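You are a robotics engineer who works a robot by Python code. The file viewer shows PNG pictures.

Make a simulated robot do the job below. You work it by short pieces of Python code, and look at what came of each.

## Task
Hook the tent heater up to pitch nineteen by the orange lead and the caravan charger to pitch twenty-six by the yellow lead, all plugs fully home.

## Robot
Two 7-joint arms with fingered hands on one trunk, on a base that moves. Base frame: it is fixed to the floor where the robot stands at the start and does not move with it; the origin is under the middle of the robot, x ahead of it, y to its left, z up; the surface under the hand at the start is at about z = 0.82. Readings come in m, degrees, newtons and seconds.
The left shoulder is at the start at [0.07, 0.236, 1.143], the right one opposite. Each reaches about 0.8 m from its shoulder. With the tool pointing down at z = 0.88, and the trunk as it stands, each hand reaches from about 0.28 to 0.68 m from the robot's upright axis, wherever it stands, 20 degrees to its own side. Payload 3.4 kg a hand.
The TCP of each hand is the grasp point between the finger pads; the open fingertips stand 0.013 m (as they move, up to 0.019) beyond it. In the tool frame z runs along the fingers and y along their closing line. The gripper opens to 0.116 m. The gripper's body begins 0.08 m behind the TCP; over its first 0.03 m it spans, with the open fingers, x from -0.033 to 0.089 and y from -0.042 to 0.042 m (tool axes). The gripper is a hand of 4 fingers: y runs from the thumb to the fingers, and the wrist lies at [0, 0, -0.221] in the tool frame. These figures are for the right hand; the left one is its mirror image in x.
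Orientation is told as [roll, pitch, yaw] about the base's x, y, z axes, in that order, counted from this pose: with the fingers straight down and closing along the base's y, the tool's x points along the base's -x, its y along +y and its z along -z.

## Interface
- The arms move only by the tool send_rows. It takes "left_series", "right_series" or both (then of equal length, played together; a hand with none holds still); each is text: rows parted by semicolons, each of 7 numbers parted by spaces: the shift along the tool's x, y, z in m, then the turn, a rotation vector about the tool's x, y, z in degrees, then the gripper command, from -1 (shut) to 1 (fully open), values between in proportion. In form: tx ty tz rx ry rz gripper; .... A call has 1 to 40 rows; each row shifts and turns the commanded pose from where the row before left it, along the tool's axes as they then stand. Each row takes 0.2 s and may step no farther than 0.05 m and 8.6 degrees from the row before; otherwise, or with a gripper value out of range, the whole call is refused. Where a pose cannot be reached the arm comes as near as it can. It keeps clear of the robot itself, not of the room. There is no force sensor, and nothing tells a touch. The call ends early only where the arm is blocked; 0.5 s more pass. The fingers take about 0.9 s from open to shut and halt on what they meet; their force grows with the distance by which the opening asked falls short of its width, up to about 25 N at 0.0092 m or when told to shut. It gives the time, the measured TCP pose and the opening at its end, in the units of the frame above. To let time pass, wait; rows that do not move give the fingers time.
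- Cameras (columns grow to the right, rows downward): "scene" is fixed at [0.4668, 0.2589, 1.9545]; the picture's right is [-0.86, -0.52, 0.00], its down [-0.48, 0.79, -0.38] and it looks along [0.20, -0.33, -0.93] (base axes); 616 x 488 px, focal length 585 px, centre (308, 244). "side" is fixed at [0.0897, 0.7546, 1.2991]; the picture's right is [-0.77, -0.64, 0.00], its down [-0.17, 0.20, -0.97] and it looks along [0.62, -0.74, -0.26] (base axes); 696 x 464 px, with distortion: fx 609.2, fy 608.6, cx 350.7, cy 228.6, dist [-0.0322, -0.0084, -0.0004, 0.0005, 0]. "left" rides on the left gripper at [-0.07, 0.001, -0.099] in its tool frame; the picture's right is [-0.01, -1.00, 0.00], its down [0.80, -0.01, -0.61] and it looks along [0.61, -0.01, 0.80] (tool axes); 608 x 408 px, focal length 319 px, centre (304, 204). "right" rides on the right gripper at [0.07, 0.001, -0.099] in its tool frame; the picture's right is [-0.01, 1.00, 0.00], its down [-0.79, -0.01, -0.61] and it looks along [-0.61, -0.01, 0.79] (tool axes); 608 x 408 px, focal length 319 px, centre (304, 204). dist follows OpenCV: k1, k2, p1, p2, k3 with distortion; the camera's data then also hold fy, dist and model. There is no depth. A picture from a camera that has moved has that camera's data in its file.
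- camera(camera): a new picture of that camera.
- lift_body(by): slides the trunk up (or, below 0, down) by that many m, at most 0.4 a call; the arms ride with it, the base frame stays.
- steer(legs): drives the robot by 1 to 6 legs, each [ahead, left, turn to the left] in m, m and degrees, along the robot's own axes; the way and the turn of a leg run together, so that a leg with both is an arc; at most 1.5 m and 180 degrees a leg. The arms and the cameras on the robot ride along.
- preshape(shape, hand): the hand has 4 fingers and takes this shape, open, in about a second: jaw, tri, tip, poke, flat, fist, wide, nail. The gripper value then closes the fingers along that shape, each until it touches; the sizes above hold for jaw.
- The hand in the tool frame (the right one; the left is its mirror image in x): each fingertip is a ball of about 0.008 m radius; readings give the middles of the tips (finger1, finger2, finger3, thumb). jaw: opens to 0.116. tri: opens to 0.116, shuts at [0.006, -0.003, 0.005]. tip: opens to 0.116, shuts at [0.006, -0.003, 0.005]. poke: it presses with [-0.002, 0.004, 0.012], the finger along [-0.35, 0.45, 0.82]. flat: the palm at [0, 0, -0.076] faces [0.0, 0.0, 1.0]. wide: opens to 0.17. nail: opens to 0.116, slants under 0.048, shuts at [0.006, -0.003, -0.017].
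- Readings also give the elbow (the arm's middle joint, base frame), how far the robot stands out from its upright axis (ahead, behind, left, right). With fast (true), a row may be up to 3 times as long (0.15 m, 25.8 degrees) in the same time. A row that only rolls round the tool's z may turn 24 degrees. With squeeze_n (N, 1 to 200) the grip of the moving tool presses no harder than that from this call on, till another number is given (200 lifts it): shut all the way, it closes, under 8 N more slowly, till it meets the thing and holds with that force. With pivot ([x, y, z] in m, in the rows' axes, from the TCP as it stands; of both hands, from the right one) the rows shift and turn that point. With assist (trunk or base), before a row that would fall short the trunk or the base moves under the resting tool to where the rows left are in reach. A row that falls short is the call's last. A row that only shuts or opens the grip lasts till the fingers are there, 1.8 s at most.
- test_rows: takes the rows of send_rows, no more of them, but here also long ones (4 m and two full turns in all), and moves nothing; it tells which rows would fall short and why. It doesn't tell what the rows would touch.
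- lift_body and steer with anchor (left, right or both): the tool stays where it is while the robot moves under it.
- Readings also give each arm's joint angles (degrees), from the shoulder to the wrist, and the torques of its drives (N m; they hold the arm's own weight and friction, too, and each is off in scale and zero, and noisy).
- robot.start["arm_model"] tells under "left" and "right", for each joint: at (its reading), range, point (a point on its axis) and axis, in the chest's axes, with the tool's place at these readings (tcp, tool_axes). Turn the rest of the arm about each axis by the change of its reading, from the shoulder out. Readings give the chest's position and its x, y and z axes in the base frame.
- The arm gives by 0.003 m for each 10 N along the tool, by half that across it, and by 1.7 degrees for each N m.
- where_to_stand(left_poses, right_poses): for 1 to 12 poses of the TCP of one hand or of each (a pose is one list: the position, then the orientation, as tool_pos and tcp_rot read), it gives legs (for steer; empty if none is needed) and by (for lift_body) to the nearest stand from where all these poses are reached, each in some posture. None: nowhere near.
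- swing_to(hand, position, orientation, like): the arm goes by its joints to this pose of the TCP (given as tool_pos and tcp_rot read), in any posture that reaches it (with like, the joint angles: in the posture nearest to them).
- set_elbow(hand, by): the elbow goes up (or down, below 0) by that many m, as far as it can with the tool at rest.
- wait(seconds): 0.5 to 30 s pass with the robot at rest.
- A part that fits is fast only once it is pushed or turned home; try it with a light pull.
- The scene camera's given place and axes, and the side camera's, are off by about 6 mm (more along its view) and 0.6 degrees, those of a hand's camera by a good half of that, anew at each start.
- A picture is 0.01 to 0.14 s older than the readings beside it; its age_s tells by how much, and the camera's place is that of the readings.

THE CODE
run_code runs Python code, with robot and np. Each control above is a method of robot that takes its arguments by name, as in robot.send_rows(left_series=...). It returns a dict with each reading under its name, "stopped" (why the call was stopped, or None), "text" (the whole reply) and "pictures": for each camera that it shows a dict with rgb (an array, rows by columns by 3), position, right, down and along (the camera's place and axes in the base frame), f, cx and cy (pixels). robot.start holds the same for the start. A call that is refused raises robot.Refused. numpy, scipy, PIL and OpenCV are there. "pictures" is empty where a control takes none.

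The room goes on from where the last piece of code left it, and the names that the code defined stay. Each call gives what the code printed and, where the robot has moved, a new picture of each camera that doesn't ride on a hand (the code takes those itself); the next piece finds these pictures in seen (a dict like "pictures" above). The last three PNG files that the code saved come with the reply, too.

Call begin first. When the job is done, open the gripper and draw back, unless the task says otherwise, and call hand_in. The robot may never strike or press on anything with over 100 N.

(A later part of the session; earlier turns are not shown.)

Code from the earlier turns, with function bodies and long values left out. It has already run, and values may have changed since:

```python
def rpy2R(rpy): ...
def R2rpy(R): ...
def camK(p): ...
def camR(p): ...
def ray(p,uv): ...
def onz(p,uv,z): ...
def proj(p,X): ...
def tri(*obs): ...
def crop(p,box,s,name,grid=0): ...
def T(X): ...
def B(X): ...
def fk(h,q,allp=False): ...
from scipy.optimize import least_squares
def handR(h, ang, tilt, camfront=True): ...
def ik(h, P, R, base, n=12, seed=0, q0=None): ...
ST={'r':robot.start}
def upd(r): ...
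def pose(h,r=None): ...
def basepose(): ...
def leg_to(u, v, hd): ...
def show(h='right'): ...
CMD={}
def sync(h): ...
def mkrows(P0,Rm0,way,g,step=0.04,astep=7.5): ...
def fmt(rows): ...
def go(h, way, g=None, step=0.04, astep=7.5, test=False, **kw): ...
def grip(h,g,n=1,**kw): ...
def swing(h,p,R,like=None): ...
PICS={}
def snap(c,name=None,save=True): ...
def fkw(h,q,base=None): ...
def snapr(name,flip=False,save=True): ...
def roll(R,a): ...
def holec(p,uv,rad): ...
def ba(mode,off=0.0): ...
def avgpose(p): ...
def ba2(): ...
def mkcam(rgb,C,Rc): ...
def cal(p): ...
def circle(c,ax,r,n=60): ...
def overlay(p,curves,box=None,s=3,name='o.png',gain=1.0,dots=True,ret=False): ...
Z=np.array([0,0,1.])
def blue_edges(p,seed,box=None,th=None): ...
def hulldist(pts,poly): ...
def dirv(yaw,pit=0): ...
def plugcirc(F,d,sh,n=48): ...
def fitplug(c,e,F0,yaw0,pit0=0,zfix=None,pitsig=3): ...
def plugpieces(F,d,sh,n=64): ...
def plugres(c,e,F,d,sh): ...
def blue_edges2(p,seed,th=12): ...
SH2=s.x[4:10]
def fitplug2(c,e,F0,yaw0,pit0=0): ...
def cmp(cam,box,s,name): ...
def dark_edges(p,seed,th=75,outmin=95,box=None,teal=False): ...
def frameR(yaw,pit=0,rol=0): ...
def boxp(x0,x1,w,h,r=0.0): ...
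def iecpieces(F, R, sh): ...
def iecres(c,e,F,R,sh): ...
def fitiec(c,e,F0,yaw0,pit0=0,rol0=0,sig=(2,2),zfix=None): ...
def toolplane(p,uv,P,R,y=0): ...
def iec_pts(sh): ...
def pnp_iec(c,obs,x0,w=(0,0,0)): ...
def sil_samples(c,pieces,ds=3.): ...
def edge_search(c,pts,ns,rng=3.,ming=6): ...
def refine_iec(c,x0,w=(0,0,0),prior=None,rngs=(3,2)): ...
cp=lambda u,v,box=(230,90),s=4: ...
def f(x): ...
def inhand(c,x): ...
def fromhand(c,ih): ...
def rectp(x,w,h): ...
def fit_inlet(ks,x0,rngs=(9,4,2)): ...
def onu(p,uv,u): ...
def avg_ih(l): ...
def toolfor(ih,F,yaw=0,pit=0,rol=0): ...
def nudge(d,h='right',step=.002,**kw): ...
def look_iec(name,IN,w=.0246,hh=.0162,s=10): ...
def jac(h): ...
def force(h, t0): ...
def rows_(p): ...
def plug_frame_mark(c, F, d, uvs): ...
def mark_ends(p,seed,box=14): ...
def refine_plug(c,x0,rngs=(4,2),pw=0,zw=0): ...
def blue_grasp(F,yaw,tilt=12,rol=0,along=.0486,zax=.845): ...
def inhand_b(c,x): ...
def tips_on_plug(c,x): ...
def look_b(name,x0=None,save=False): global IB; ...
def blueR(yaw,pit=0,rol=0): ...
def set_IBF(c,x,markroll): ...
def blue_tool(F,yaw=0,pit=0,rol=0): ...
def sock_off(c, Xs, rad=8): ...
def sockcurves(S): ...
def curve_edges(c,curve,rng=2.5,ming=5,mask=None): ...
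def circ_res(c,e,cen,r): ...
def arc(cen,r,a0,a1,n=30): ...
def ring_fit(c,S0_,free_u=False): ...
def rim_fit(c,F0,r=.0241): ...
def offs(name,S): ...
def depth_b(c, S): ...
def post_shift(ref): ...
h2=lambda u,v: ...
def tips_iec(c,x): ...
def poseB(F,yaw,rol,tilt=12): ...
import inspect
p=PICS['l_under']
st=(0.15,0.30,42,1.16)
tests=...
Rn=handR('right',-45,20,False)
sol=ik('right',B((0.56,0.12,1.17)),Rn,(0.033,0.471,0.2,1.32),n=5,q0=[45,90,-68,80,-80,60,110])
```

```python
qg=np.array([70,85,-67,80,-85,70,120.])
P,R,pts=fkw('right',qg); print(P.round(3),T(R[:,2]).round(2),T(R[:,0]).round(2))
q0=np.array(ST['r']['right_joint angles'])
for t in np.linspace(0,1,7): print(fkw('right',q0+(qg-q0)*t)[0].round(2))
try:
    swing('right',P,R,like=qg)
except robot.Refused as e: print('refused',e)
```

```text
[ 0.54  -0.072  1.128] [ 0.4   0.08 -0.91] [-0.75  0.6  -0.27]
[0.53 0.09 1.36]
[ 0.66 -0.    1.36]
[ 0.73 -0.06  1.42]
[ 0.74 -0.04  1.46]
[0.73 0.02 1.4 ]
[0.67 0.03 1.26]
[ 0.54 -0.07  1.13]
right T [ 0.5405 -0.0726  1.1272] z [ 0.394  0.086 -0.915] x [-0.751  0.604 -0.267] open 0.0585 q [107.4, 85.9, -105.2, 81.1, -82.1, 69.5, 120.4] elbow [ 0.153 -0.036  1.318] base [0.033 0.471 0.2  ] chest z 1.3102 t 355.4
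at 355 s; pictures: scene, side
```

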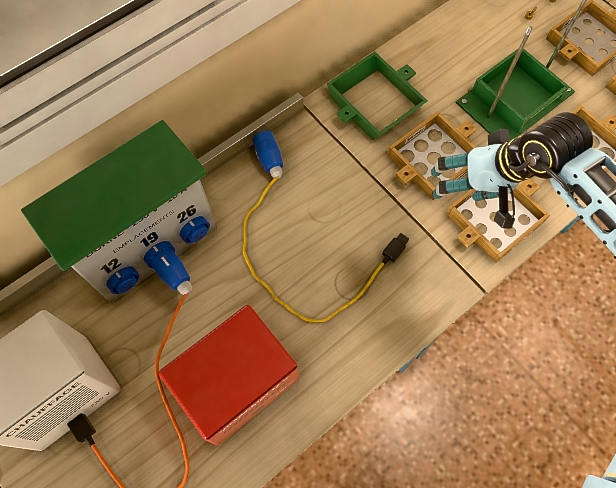

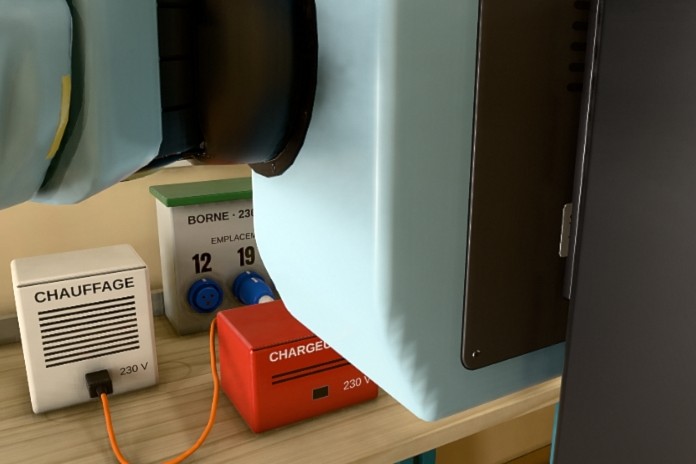

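```python
Rn=handR('right',-50,12,False)
print(go('right',[((0.36,-0.06,1.13),Rn)],test=True))
go('right',[((0.36,-0.06,1.13),Rn)]); show()
upd(robot.steer(legs=[[0,0,41.0]])); sync('right'); sync('left'); show(); show('left')
lg=leg_to(0.15,0.30,42); print(lg)
upd(robot.steer(legs=[lg[0]])); sync('right'); sync('left'); show()
```

```text
every row is in reach
right fingertips at the last pose, as now bent (base frame): [[0.346, -0.15, 1.122], [0.359, -0.185, 1.129], [0.29, -0.21, 1.129], [0.277, -0.175, 1.121]]
err mm [-0.9 -2.3 -1.3] deg [-0.2   0.09 -0.04]
right T [ 0.3591 -0.0623  1.1287] z [ 0.132 -0.163 -0.978] x [-0.629  0.749 -0.21 ] open 0.0585 q [105.2, 112.6, -95.4, 118.6, -101.2, 93.7, 145.2] elbow [ 0.03  -0.029  1.292] base [0.033 0.471 0.2  ] chest z 1.3161 t 357.1
right T [0.6279 0.2867 1.1289] z [ 0.208 -0.036 -0.977] x [-0.966  0.15  -0.211] open 0.0585 q [105.1, 112.6, -95.3, 118.7, -101.2, 93.6, 145.2] elbow [0.358 0.091 1.294] base [ 0.032  0.472 41.9  ] chest z 1.3161 t 359.5
left T [0.0317 0.8805 1.2514] z [ 0.739 -0.126 -0.661] x [-0.165 -0.986  0.003] open 0.0932 q [96.4, 140.7, -72.5, 143.1, -40.1, 72.7, -47.3] elbow [-0.345  0.711  1.301] base [ 0.032  0.472 41.9  ] chest z 1.3161 t 359.5
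[[-0.027391607220635876, -0.2069098934407232, 0.0], [0.0, 0.0, 0.10000000000000142]]
right T [0.747  0.1127 1.1299] z [ 0.209 -0.034 -0.977] x [-0.966  0.15  -0.211] open 0.0585 q [105.1, 112.6, -95.3, 118.6, -101.2, 93.6, 145.2] elbow [ 0.477 -0.078  1.295] base [ 0.15   0.298 41.6  ] chest z 1.3166 t 361.7
at 362 s; pictures: scene, side
```

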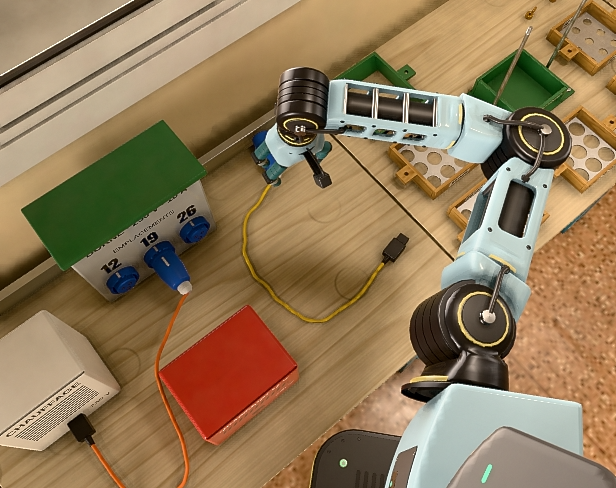

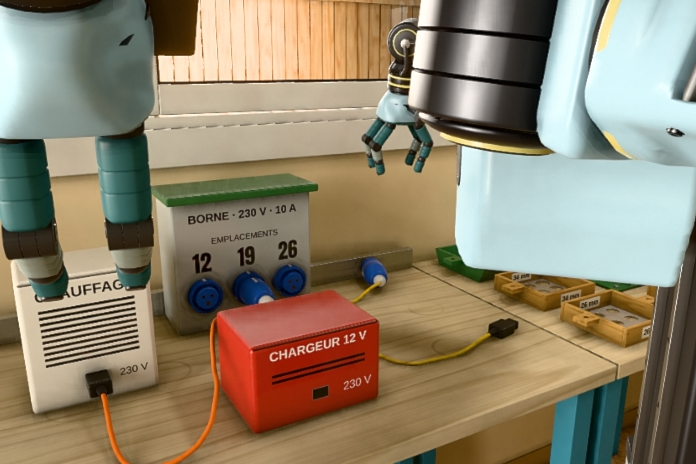

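```python
upd(robot.lift_body(by=-0.14)); sync('right'); sync('left'); show()
P,R=poseB((0.965,0.045,0.845),-15,-18); P1=P-T(R[:,2])*0.085+np.array([-.02,0,0])
print(P1, go('right',[(P1,R)],test=True))
go('right',[(P1,R)],g=0.5); show()
snapr('yb1')
```

```text
right T [0.7463 0.1149 0.9903] z [ 0.212 -0.034 -0.977] x [-0.965  0.148 -0.215] open 0.0585 q [104.9, 112.4, -95.0, 118.5, -101.1, 93.7, 145.2] elbow [ 0.476 -0.081  1.15 ] base [ 0.15   0.298 41.6  ] chest z 1.1747 t 364.1
[0.887  0.0888 0.929 ] every row is in reach
right fingertips at the last pose, as now bent (base frame): [[0.868, -0.183, 0.909], [0.9, -0.203, 0.916], [0.86, -0.26, 0.939], [0.828, -0.241, 0.931]]
err mm [ 4.1 -0.7 -1.9] deg [ 0.15  0.38 -0.14]
right T [0.8911 0.0881 0.9271] z [ 0.116 -0.344 -0.932] x [-0.962  0.194 -0.191] open 0.0883 q [93.2, 78.4, -101.7, 69.8, -107.0, 87.6, 137.7] elbow [0.594 0.026 1.174] base [ 0.15   0.298 41.6  ] chest z 1.1753 t 366.2
at 366 s; pictures: scene, side, yb1.png
```

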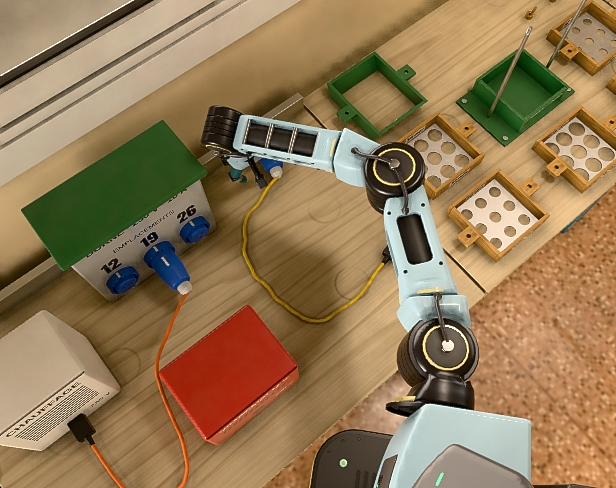

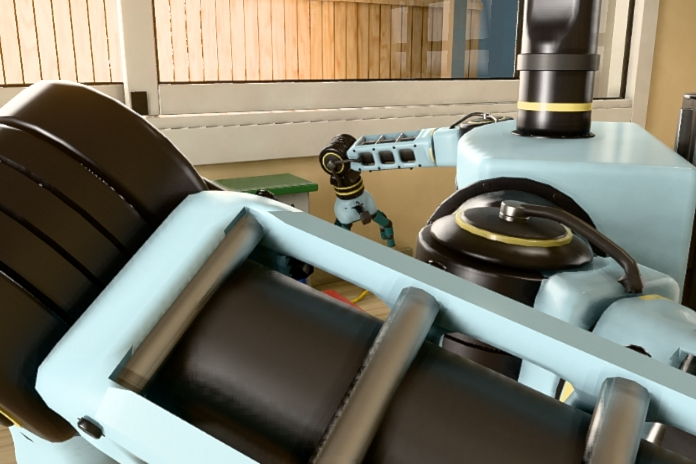

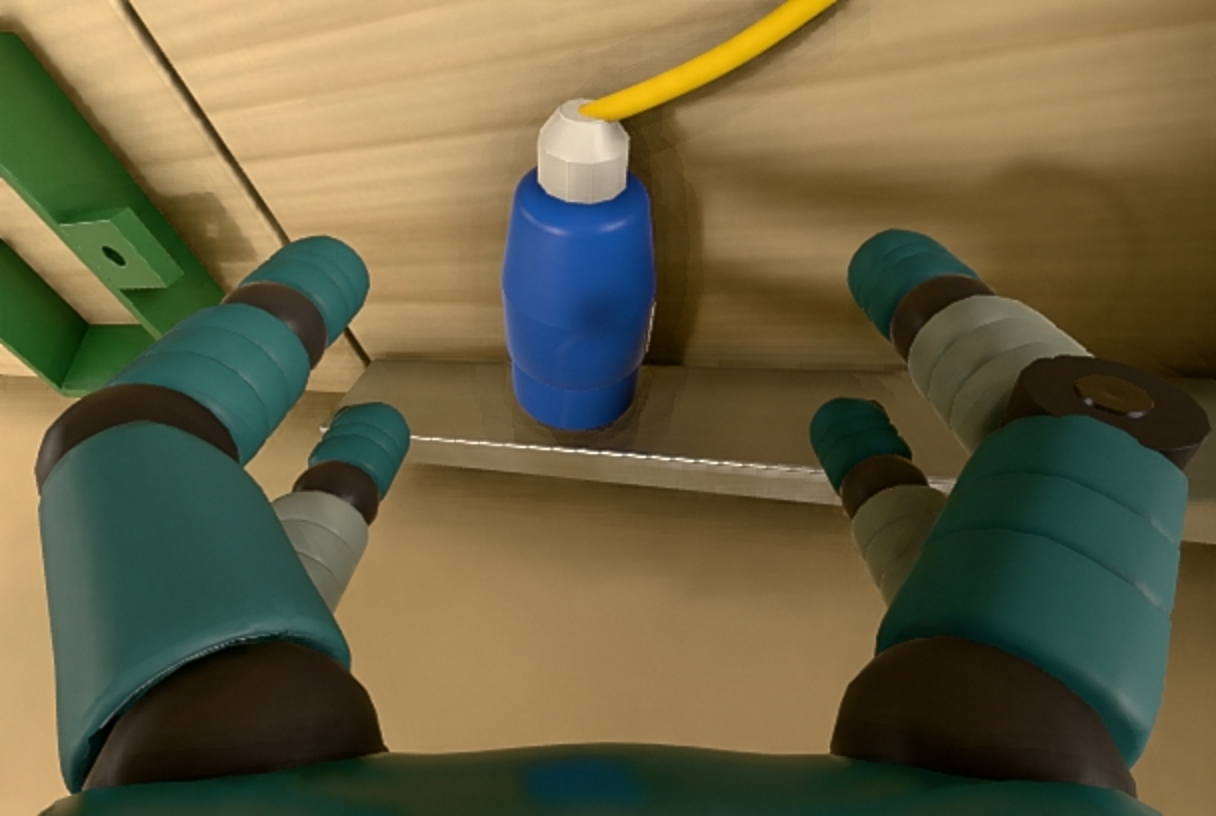

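```python
c=cal(PICS['yb1'])
e=blue_edges2(c,(290,150))
x,er=fitplug2(c,e,(0.965,0.045,0.845),-15); print(x,er)
x,er=refine_plug(c,x,rngs=(4,2)); print(x,er)
x2,er=refine_plug(c,np.r_[x[:2],.845,x[3],0],rngs=(4,2),pw=3,zw=2); print(x2,er)
pcs=plugpieces(B(x[:3]),dirv(x[3],x[4]),SH2)
overlay(c,pcs,box=(220,30,380,240),s=5,name='o.png',gain=1.3)
print(plug_frame_mark(c,B(x[:3]),dirv(x[3],x[4]),[(326,155),(323,174)]))
```

```text
[  0.9716   0.0242   0.8459 -19.9493  -0.8392] 0.272706390030919
[  0.9705   0.0251   0.8466 -20.2484  -1.9803] 0.2386656840951673
[  0.9707   0.025    0.8465 -20.1982  -1.8041] 0.23735330859555503
[(86.4, 0.0483), (88.3, 0.0292)]
at 366 s; pictures: o.png
```

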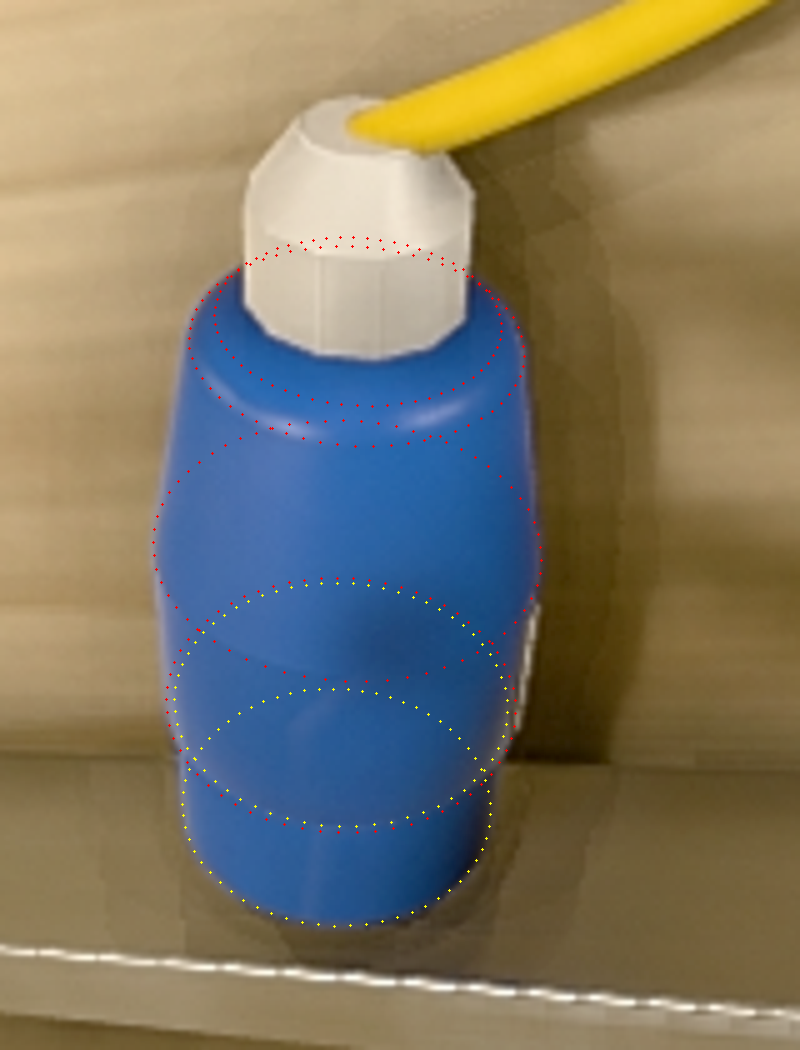

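```python
xb=np.array([0.9707,0.025,0.8455,-20.2,0])
P,R=poseB(xb[:3],xb[3],-13); zt=T(R[:,2])
go('right',[(P-zt*0.03,R)],g=0.25,step=.02); show()
c,x=look_b('yb2',x0=xb,save=True)
x,er=refine_plug(c,np.r_[x[:2],.8455,x[3],0],rngs=(3,2),pw=3,zw=2); print(x,er,tips_on_plug(c,x))
```

```text
err mm [-0.6 -0.7 -1.1] deg [0.   0.41 0.14]
right T [0.9203 0.0509 0.878 ] z [ 0.113 -0.278 -0.954] x [-0.936  0.292 -0.196] open 0.073 q [84.8, 73.4, -102.0, 51.6, -98.6, 75.3, 132.0] elbow [0.608 0.047 1.162] base [ 0.15   0.298 41.6  ] chest z 1.1753 t 367.6
yb2 [  0.9702   0.0243   0.846  -19.8409  -1.3952] 0.26 mark [(59.9, 0.1085), (-17.5, 0.1069)] tips [[74.1, 45.0, 22.2], [36.3, 44.5, 30.8], [38.5, -42.4, 30.7], [74.3, -42.1, 22.3]] ih [-48.3  -1.   43.4] [-0.974  0.008  0.225]
[  0.97     0.0244   0.8464 -19.5545  -0.2056] 0.2575597194797865 [[73.3, 45.0, 23.3], [35.3, 44.5, 31.2], [37.6, -42.4, 31.1], [73.6, -42.1, 23.4]]
at 368 s; pictures: scene, side, yb2.png
```

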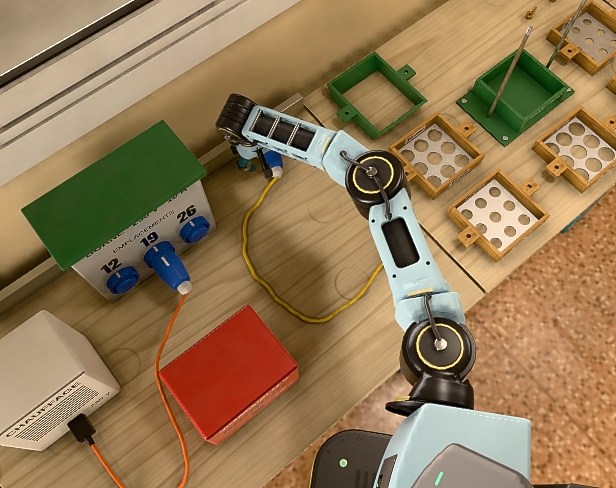

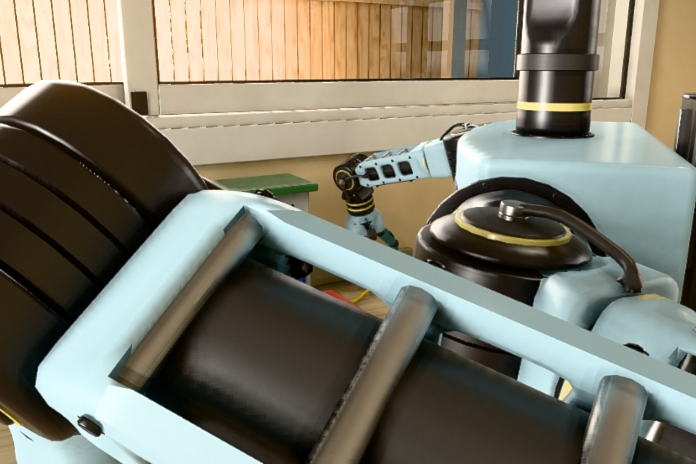

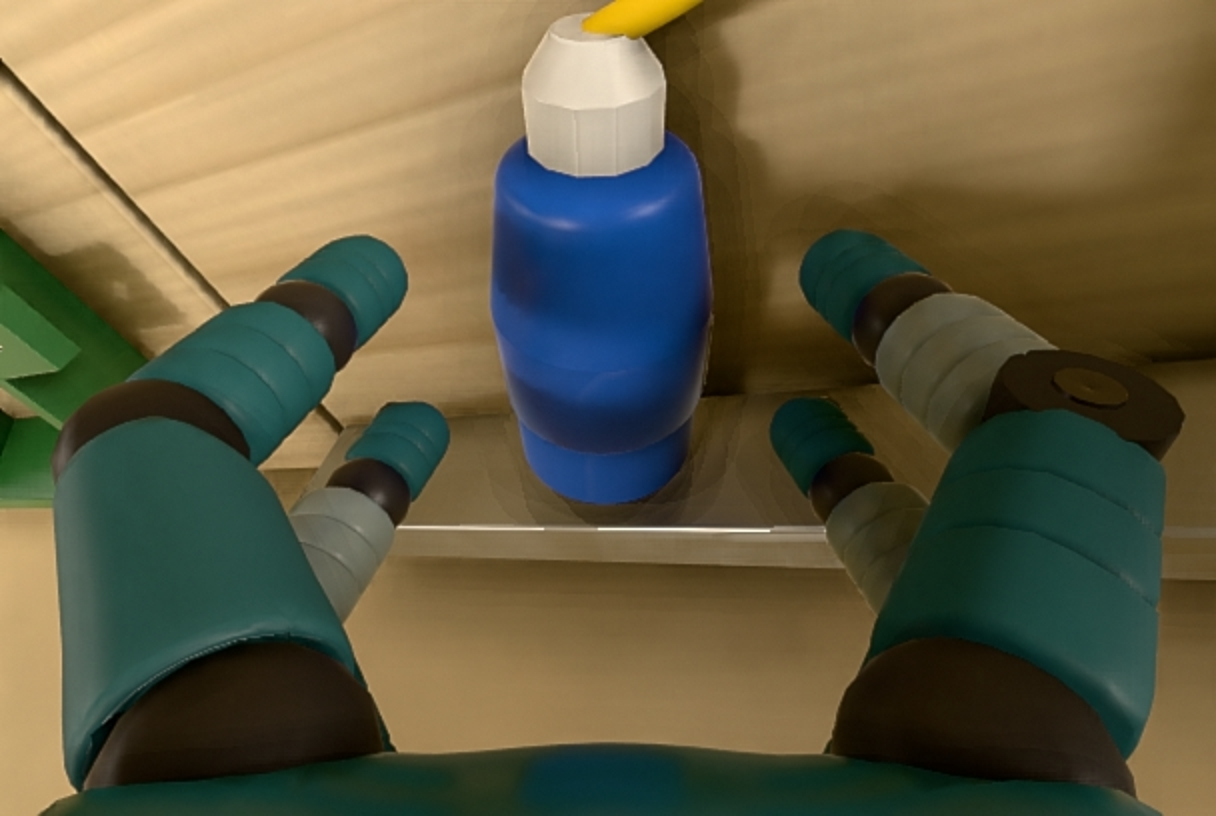

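```python
def gland_ang(c,x,uvs,r=.0138):
    F=B(x[:3]); d=dirv(x[3],x[4]); l=np.cross(Z,d); l/=np.linalg.norm(l); up=np.cross(d,l); out=[]
    for uv in uvs:
        o,v=ray(c,uv); o=o-F; A=np.array([v@l,v@up]); b=np.array([o@l,o@up])
        t=np.roots([A@A,2*A@b,b@b-r*r]).real.min(); X=o+t*v
        out.append((round(float(np.degrees(np.arctan2(X@l,X@up))),1),round(float(-X@d),4)))
    return out
crop(c,(245,0,350,100),9,'o.png',grid=10)
print(gland_ang(c,x,[(271,48),(288.5,54),(309.5,53.5),(326,47)]))
P0,R0=CMD['right']
go('right',[(T(P0+R0[:,2]*0.0285-R0[:,1]*0.0010),None)],g=0.17,step=.008); show()
c3,x3=look_b('yb3',x0=x,save=True)
x3,er=refine_plug(c3,np.r_[x3[:2],.8455,x3[3],0],rngs=(3,2),pw=3,zw=2); print(x3,er,tips_on_plug(c3,x3))
```

```text
[(-23.8, 0.1004), (2.0, 0.0995), (30.0, 0.0994), (55.9, 0.1)]
err mm [ 1.9 -0.6 -1.5] deg [-13.33 -11.88 -38.34]
right T [0.9258 0.0422 0.8507] z [ 0.024 -0.547 -0.837] x [-0.506  0.715 -0.482] open 0.0688 q [80.1, 70.9, -102.3, 46.2, -95.6, 70.8, 129.7] elbow [0.609 0.053 1.15 ] base [ 0.15   0.298 41.6  ] chest z 1.1753 t 369.0
yb3 [  0.9708   0.0242   0.8476 -19.5502  -0.2384] 0.98 mark [(71.0, 0.0926), (-17.0, 0.12)] tips [[50.2, 44.8, -6.8], [14.5, 33.0, 3.4], [45.7, -46.0, 3.0], [79.8, -33.0, -6.5]] ih [-43.3  17.7  14.3] [-0.902  0.361  0.237]
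[  0.9714   0.0232   0.8459 -20.3422  -0.0262] 0.8588936303673591 [[51.8, 44.3, -5.0], [15.9, 33.0, 5.3], [46.0, -46.4, 4.8], [80.3, -33.9, -4.7]]
at 369 s; pictures: scene, side, o.png, yb3.png
```

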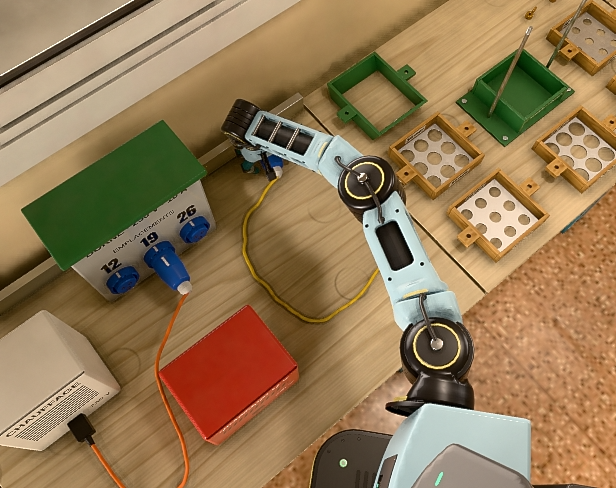

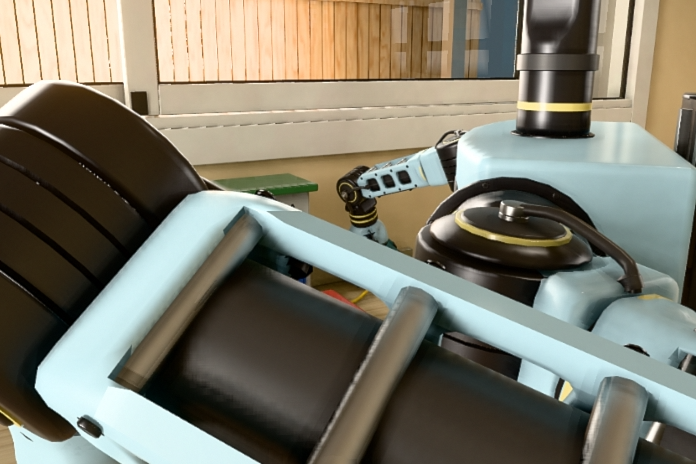

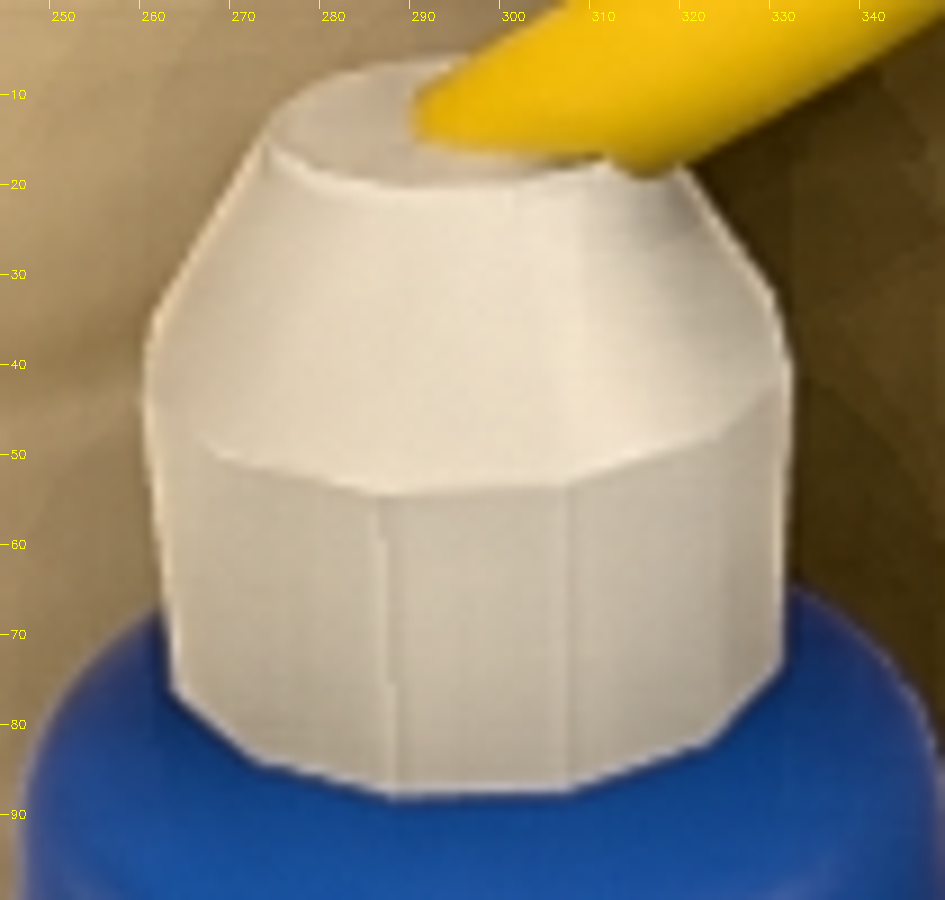

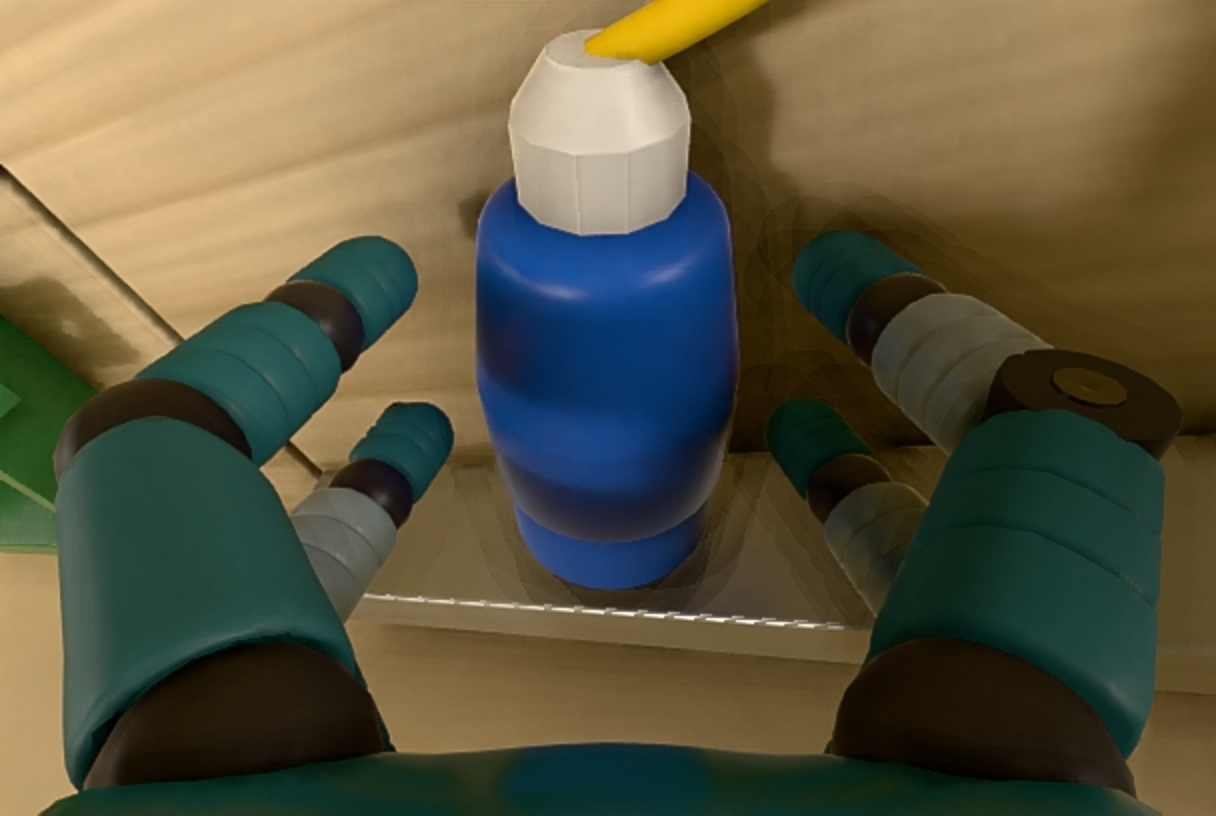

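```python
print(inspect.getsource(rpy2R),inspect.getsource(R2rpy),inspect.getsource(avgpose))
R0=np.diag([-1.,1,-1])
import types
used=set()
def names(co):
    s=set(co.co_names)
    for k in co.co_consts:
        if isinstance(k,types.CodeType): s|=names(k)
    return s
for n,f in list(globals().items()):
    if isinstance(f,types.FunctionType) and f.__globals__ is globals(): used|={m for m in names(f.__code__) if m in globals() and not callable(globals()[m]) and not isinstance(globals()[m],types.ModuleType)}
print(sorted(used))
show()
c3,x3=look_b('yb3',x0=x,save=False)
x3,er=refine_plug(c3,np.r_[x3[:2],.8455,x3[3],0],rngs=(3,2),pw=3,zw=2); print(x3,er,tips_on_plug(c3,x3))
```

```text
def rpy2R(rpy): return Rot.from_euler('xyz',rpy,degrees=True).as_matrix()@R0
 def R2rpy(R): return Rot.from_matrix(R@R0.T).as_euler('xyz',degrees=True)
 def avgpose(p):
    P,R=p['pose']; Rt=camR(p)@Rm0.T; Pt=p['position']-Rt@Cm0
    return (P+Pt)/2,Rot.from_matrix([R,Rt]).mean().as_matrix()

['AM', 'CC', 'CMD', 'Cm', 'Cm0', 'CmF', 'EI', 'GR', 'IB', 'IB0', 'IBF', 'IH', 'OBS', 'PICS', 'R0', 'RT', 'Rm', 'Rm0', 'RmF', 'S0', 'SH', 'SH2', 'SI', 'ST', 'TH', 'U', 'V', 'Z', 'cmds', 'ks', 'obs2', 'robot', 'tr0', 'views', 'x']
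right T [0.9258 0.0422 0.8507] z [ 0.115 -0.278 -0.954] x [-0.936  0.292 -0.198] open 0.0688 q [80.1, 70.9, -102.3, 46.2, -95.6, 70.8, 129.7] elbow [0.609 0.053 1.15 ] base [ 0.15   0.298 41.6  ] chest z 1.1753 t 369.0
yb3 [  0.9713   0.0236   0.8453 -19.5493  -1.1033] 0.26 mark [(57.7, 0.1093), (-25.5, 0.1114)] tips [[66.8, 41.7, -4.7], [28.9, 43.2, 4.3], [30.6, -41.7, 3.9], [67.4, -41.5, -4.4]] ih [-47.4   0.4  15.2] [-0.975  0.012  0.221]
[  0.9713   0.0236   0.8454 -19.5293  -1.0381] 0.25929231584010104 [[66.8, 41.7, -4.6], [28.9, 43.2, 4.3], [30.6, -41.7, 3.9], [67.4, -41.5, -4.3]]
at 369 s; pictures: none, as the robot has not moved
```

```python
print(gland_ang(c3,x3,[(270,74),(289.5,77),(314,76),(336,70)]))
nudge([-1.2,0.4,0])
grip('right',-0.1,2,squeeze_n=200); grip('right',-1,2)
c4,x4=look_b('yb4',x0=x3,save=True)
crop(c4,(245,0,365,130),8,'o.png',grid=10)
```

```text
[(-18.1, 0.1006), (3.5, 0.1007), (28.3, 0.1006), (54.5, 0.1005)]
err mm [ 2.7 -1.  -1.4] deg [-0.18  0.15  0.22]
opening 0.0528 [[0.018, 0.0351, 0.0047], [-0.0184, 0.034, 0.0034], [-0.0183, -0.034, 0.0043], [0.0185, -0.0339, 0.0048]]
opening 0.0419 [[0.0195, 0.0288, 0.0052], [-0.0191, 0.0314, 0.0049], [-0.0197, -0.0305, 0.004], [0.0197, -0.0269, 0.0052]]
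yb4 [  0.9718   0.0257   0.8459 -19.2798  -1.1271] 0.26 mark [(56.4, -0.0228), (-33.6, 0.0656)] tips [[68.0, 28.4, -5.6], [30.4, 30.3, 3.3], [31.1, -31.6, 4.3], [69.1, -27.3, -5.6]] ih [-48.5   1.6  15.1] [-0.975  0.016  0.223]
at 373 s; pictures: scene, side, yb4.png, o.png
```

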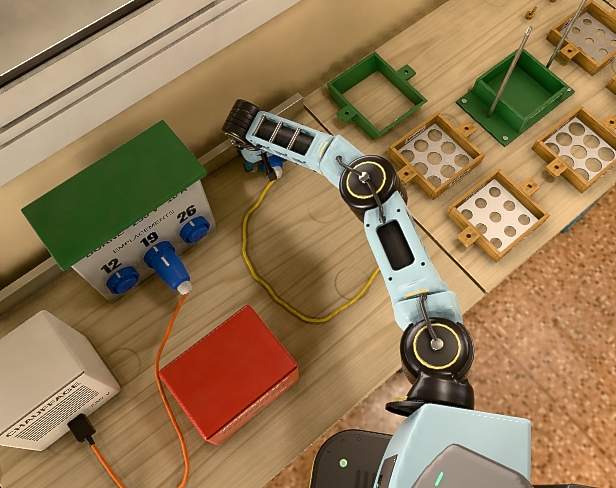

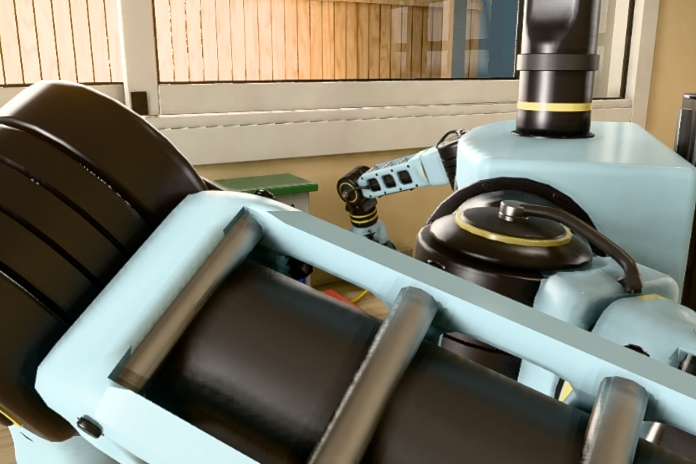

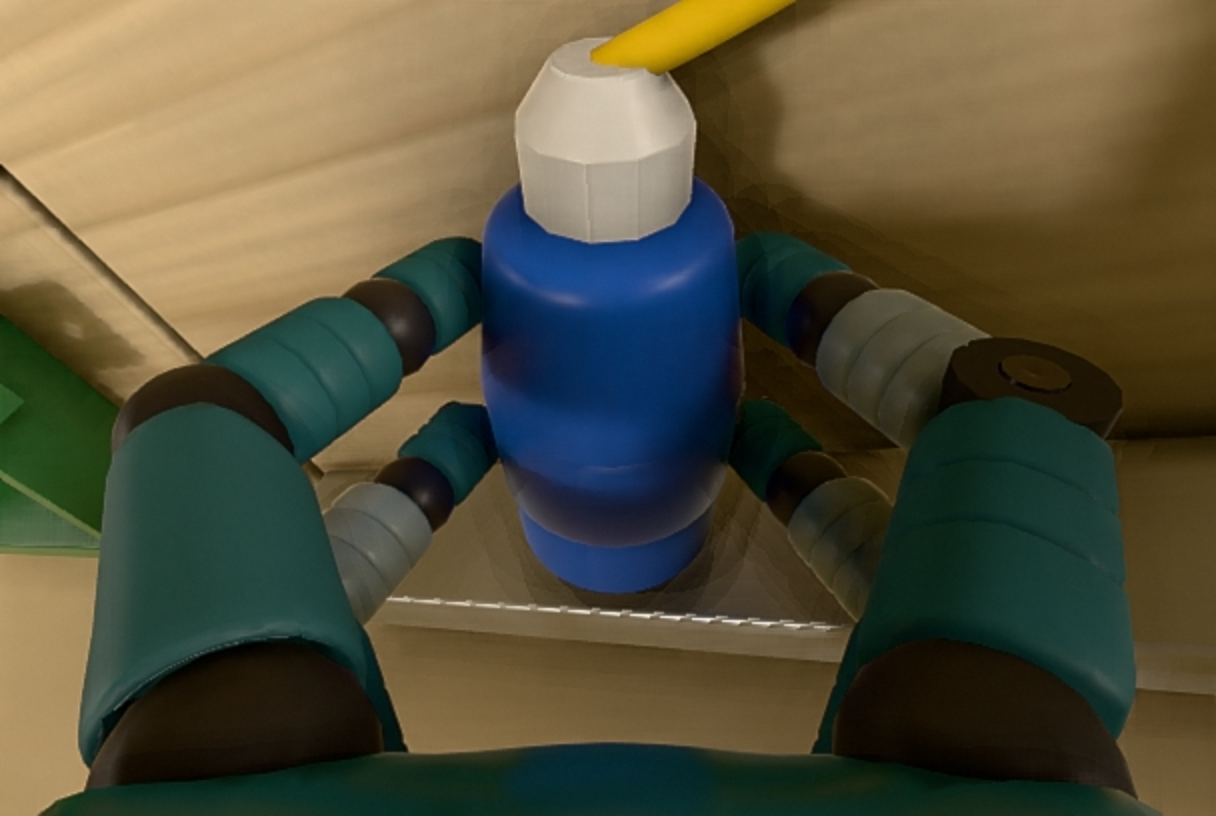

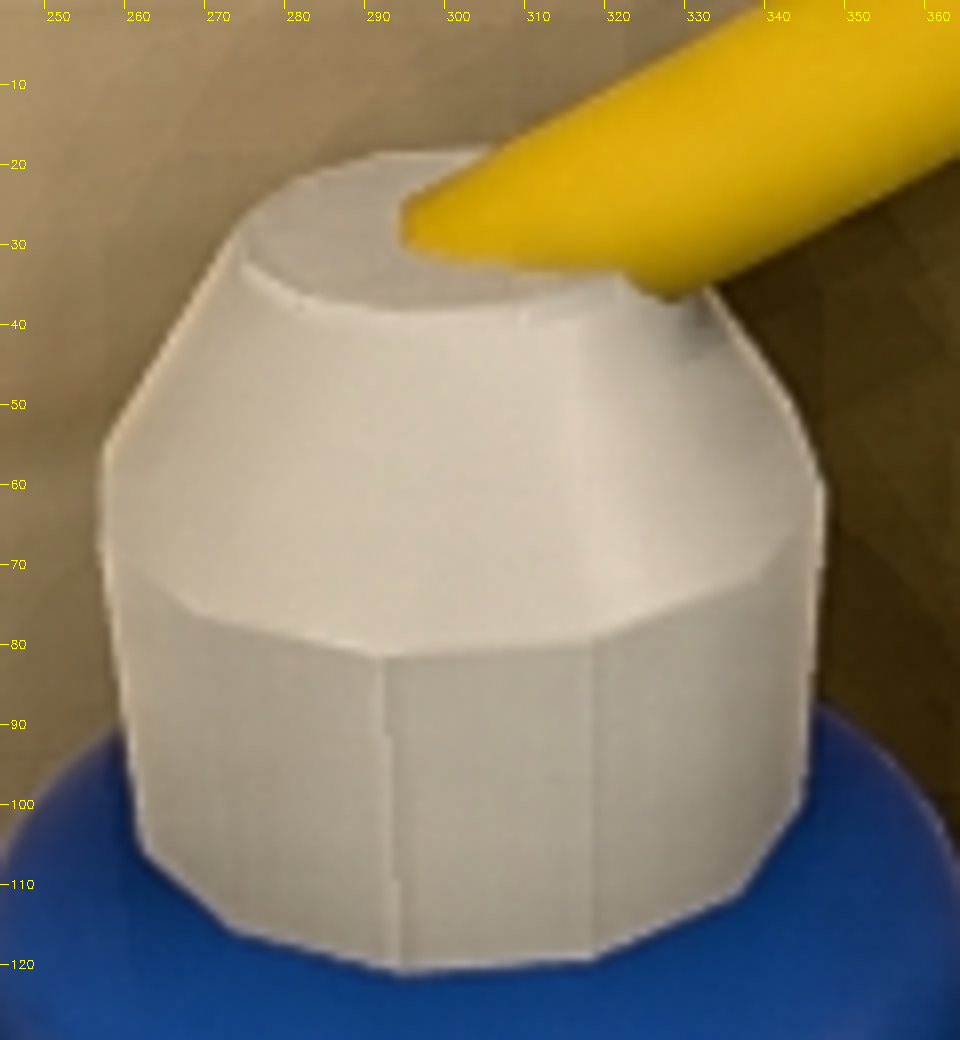

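```python
def gland_fit(c,x,rear,front,k0r,k0f,N=14,ph0=0):
    F=B(x[:3]); d=dirv(x[3],x[4]); l=np.cross(Z,d); l/=np.linalg.norm(l); up=np.cross(d,l)
    def pts(p):
        ph,r,l1,l2,dy,dz=p
        f=lambda k,L: F-L*d+dy*l+dz*up+r*(np.cos(np.radians(ph+k*360/N))*up+np.sin(np.radians(ph+k*360/N))*l)
        return np.array([f(k0r+i,l1) for i in range(len(rear))]+[f(k0f+i,l2) for i in range(len(front))])
    s=least_squares(lambda p:np.r_[(proj(c,pts(p))-np.array(rear+front)).ravel(),p[4]*2000,p[5]*3000],[ph0,.0138,.1,.087,0,0],x_scale=[1,.001,.001,.001,.001,.001])
    return s.x,np.abs(s.fun).mean()
rear=[(268.5,76),(292.3,81.2),(318.5,79.3),(339.5,71.5)]; front=[(262.5,106),(273.5,115.5),(294.5,120.8),(318.6,119.2),(337,111),(344.8,99.5)]
for N in (12,13,14,15,16): print(N,gland_fit(c4,x4,rear,front,-1,-2,N))
print([k for k in PICS])
Pc,Rc_=CMD['right']
go('right',[(T(Pc)+np.array([-.003,.001,.006]),None),(T(Pc)+np.array([-.03,.01,.035]),None)],step=.008)
c5,x5=look_b('yb5',save=True)
```

```text
12 (array([ 2.7527,  0.0126,  0.1004,  0.0887, -0.0002,  0.    ]), np.float64(0.261560324110056))
13 (array([ 3.9477,  0.0131,  0.1008,  0.0893, -0.0003,  0.    ]), np.float64(0.43909894625912105))
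14 (array([ 4.9548,  0.0137,  0.1012,  0.0899, -0.0003,  0.    ]), np.float64(0.766894405312011))
15 (array([ 5.8113,  0.0143,  0.1016,  0.0905, -0.0004,  0.    ]), np.float64(1.047589303829961))
16 (array([ 6.5459,  0.0148,  0.102 ,  0.091 , -0.0004,  0.    ]), np.float64(1.285218858907311))
['r1', 'r2', 'r3', 'r4', 'r5', 'r6', 'r7', 'r8', 'r9', 'g1', 'g2', 'g3', 'g4', 'g5', 'g6', 'g7', 'g8', 'g9', 'g10', 'g11', 'g12', 'tip', 'tri', 'i1', 'i2', 'i3', 'i4', 'i5', 'i6', 'i7', 'i8', 'i9', 'i10', 'i11', 'i12', 'i13', 'i14', 'h1', 'h2', 'h3', 'h4', 'h5', 'h6', 'h7', 'h8', 'h9', 'h10', 'h11', 'h12', 'h13', 'h14', 'l1', 'l2', 'h15_0', 'h15_1', 'h15_2', 'h15_3', 'h15_4', 'h15_5', 'h16_0', 'h16_1', 'h16_2', 'h16_3', 'h16_4', 'h17', 'l3', 'b1', 'b2', 'b3', 'b4', 'b5', 'b6', 'b7', 'b8', 'b9', 'b10', 'b11_0', 'b11_1', 'b11_2', 'b12', 'b13_0', 'b13_1', 'b13_2', 'b14_0', 'b14_1', 'b14_2', 'b14_3', 'b14_4', 'b14_5', 'b14_6', 'b15_0', 'b15_1', 'b15_2', 'b16_0', 'b16_1', 'b16_2', 'b16_3', 'b16_4', 'b17', 'b18_0', 'b18_1', 'b18_2', 'b19_0', 'b19_1', 'b19_2', 'b19_3', 'b19_4', 'b20', 'c1', 'c2', 'c3', 'c4', 'y1', 'y2', 'y3', 'y4', 'y5', 'y6', 'y7', 'y8', 'y9', 'y10', 's_now', 'side_now', 'r_now', 'l_under', 'yb1', 'yb2', 'yb3', 'yb4']
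err mm [ 1.2  0.1 -3.4] deg [-0.09  0.12  0.24]
yb5 [  0.942    0.0357   0.8782 -19.3569  -1.2358] 0.26 mark [(56.5, -0.0057), (-33.3, 0.0619)] tips [[68.0, 28.3, -5.5], [30.4, 30.4, 3.5], [31.0, -31.5, 4.5], [69.0, -27.3, -5.5]] ih [-48.4   1.5  15.3] [-0.974  0.015  0.225]
at 374 s; pictures: scene, side, yb5.png
```

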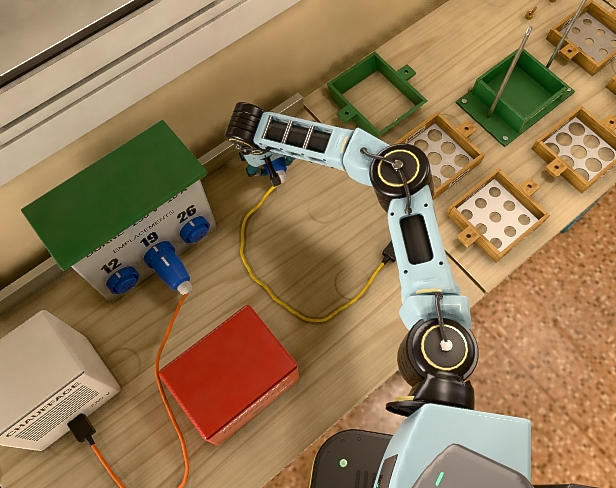

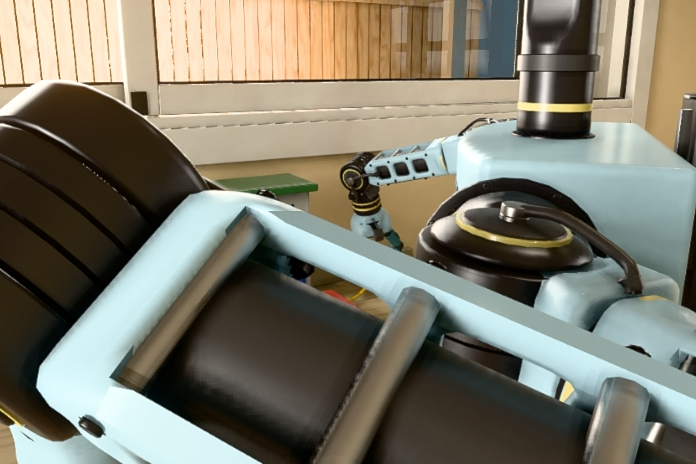

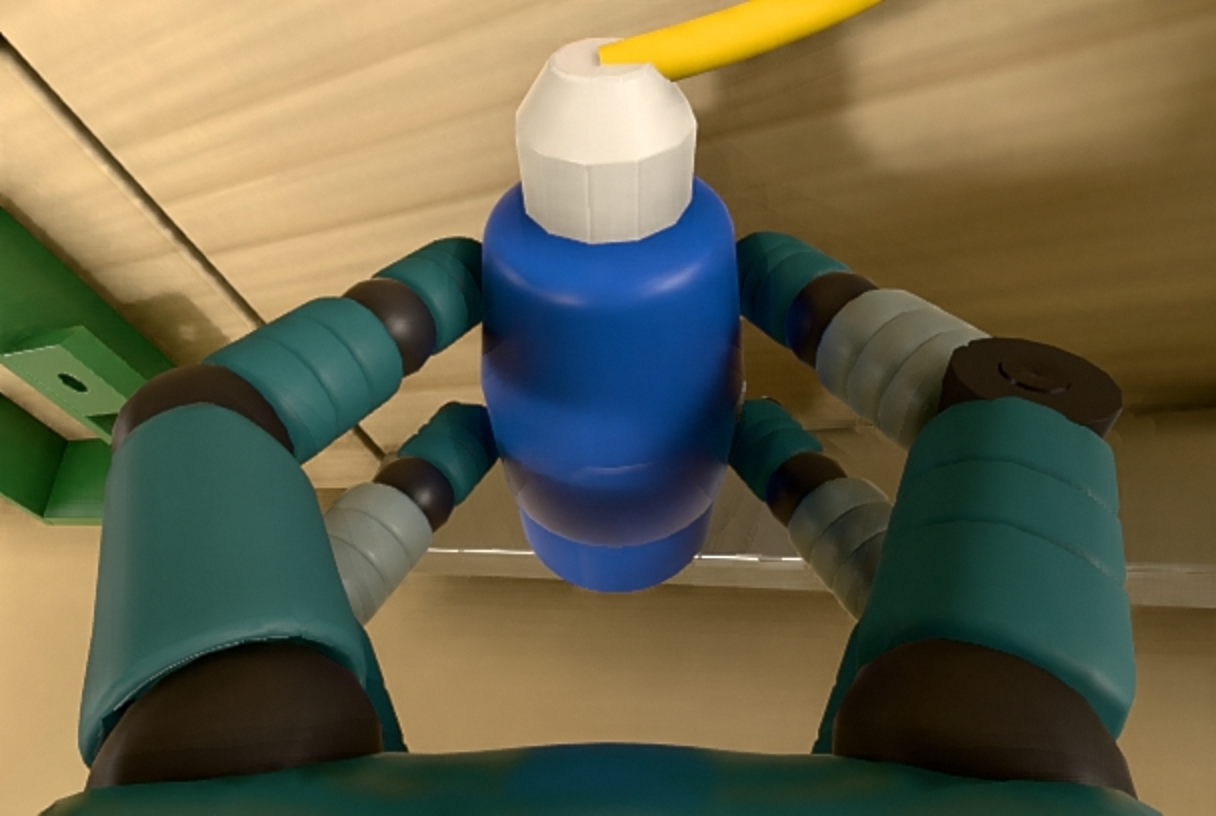

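```python
co=cal(PICS['b17']); Po,Ro=co['tool']
do=T(Ro@np.array([-0.9825,-0.0164,0.1853])); xo=np.r_[T(Po+Ro@np.array([-0.049,-0.0014,0.0137])),np.degrees(np.arctan2(do[1],do[0])),np.degrees(np.arcsin(do[2]))]
print(xo); xo2,er=refine_plug(co,xo); print(xo2,er)
crop(co,(235,0,375,330),4,'o.png',grid=10); crop(co,(235,0,355,130),8,'o2.png',grid=10)
```

```text
[ 0.8631  0.3648  0.8958 -0.0539  0.7105]
[ 0.8639  0.3647  0.8956 -0.4108 -0.5269] 0.30945164579333095
at 374 s; pictures: o.png, o2.png
```

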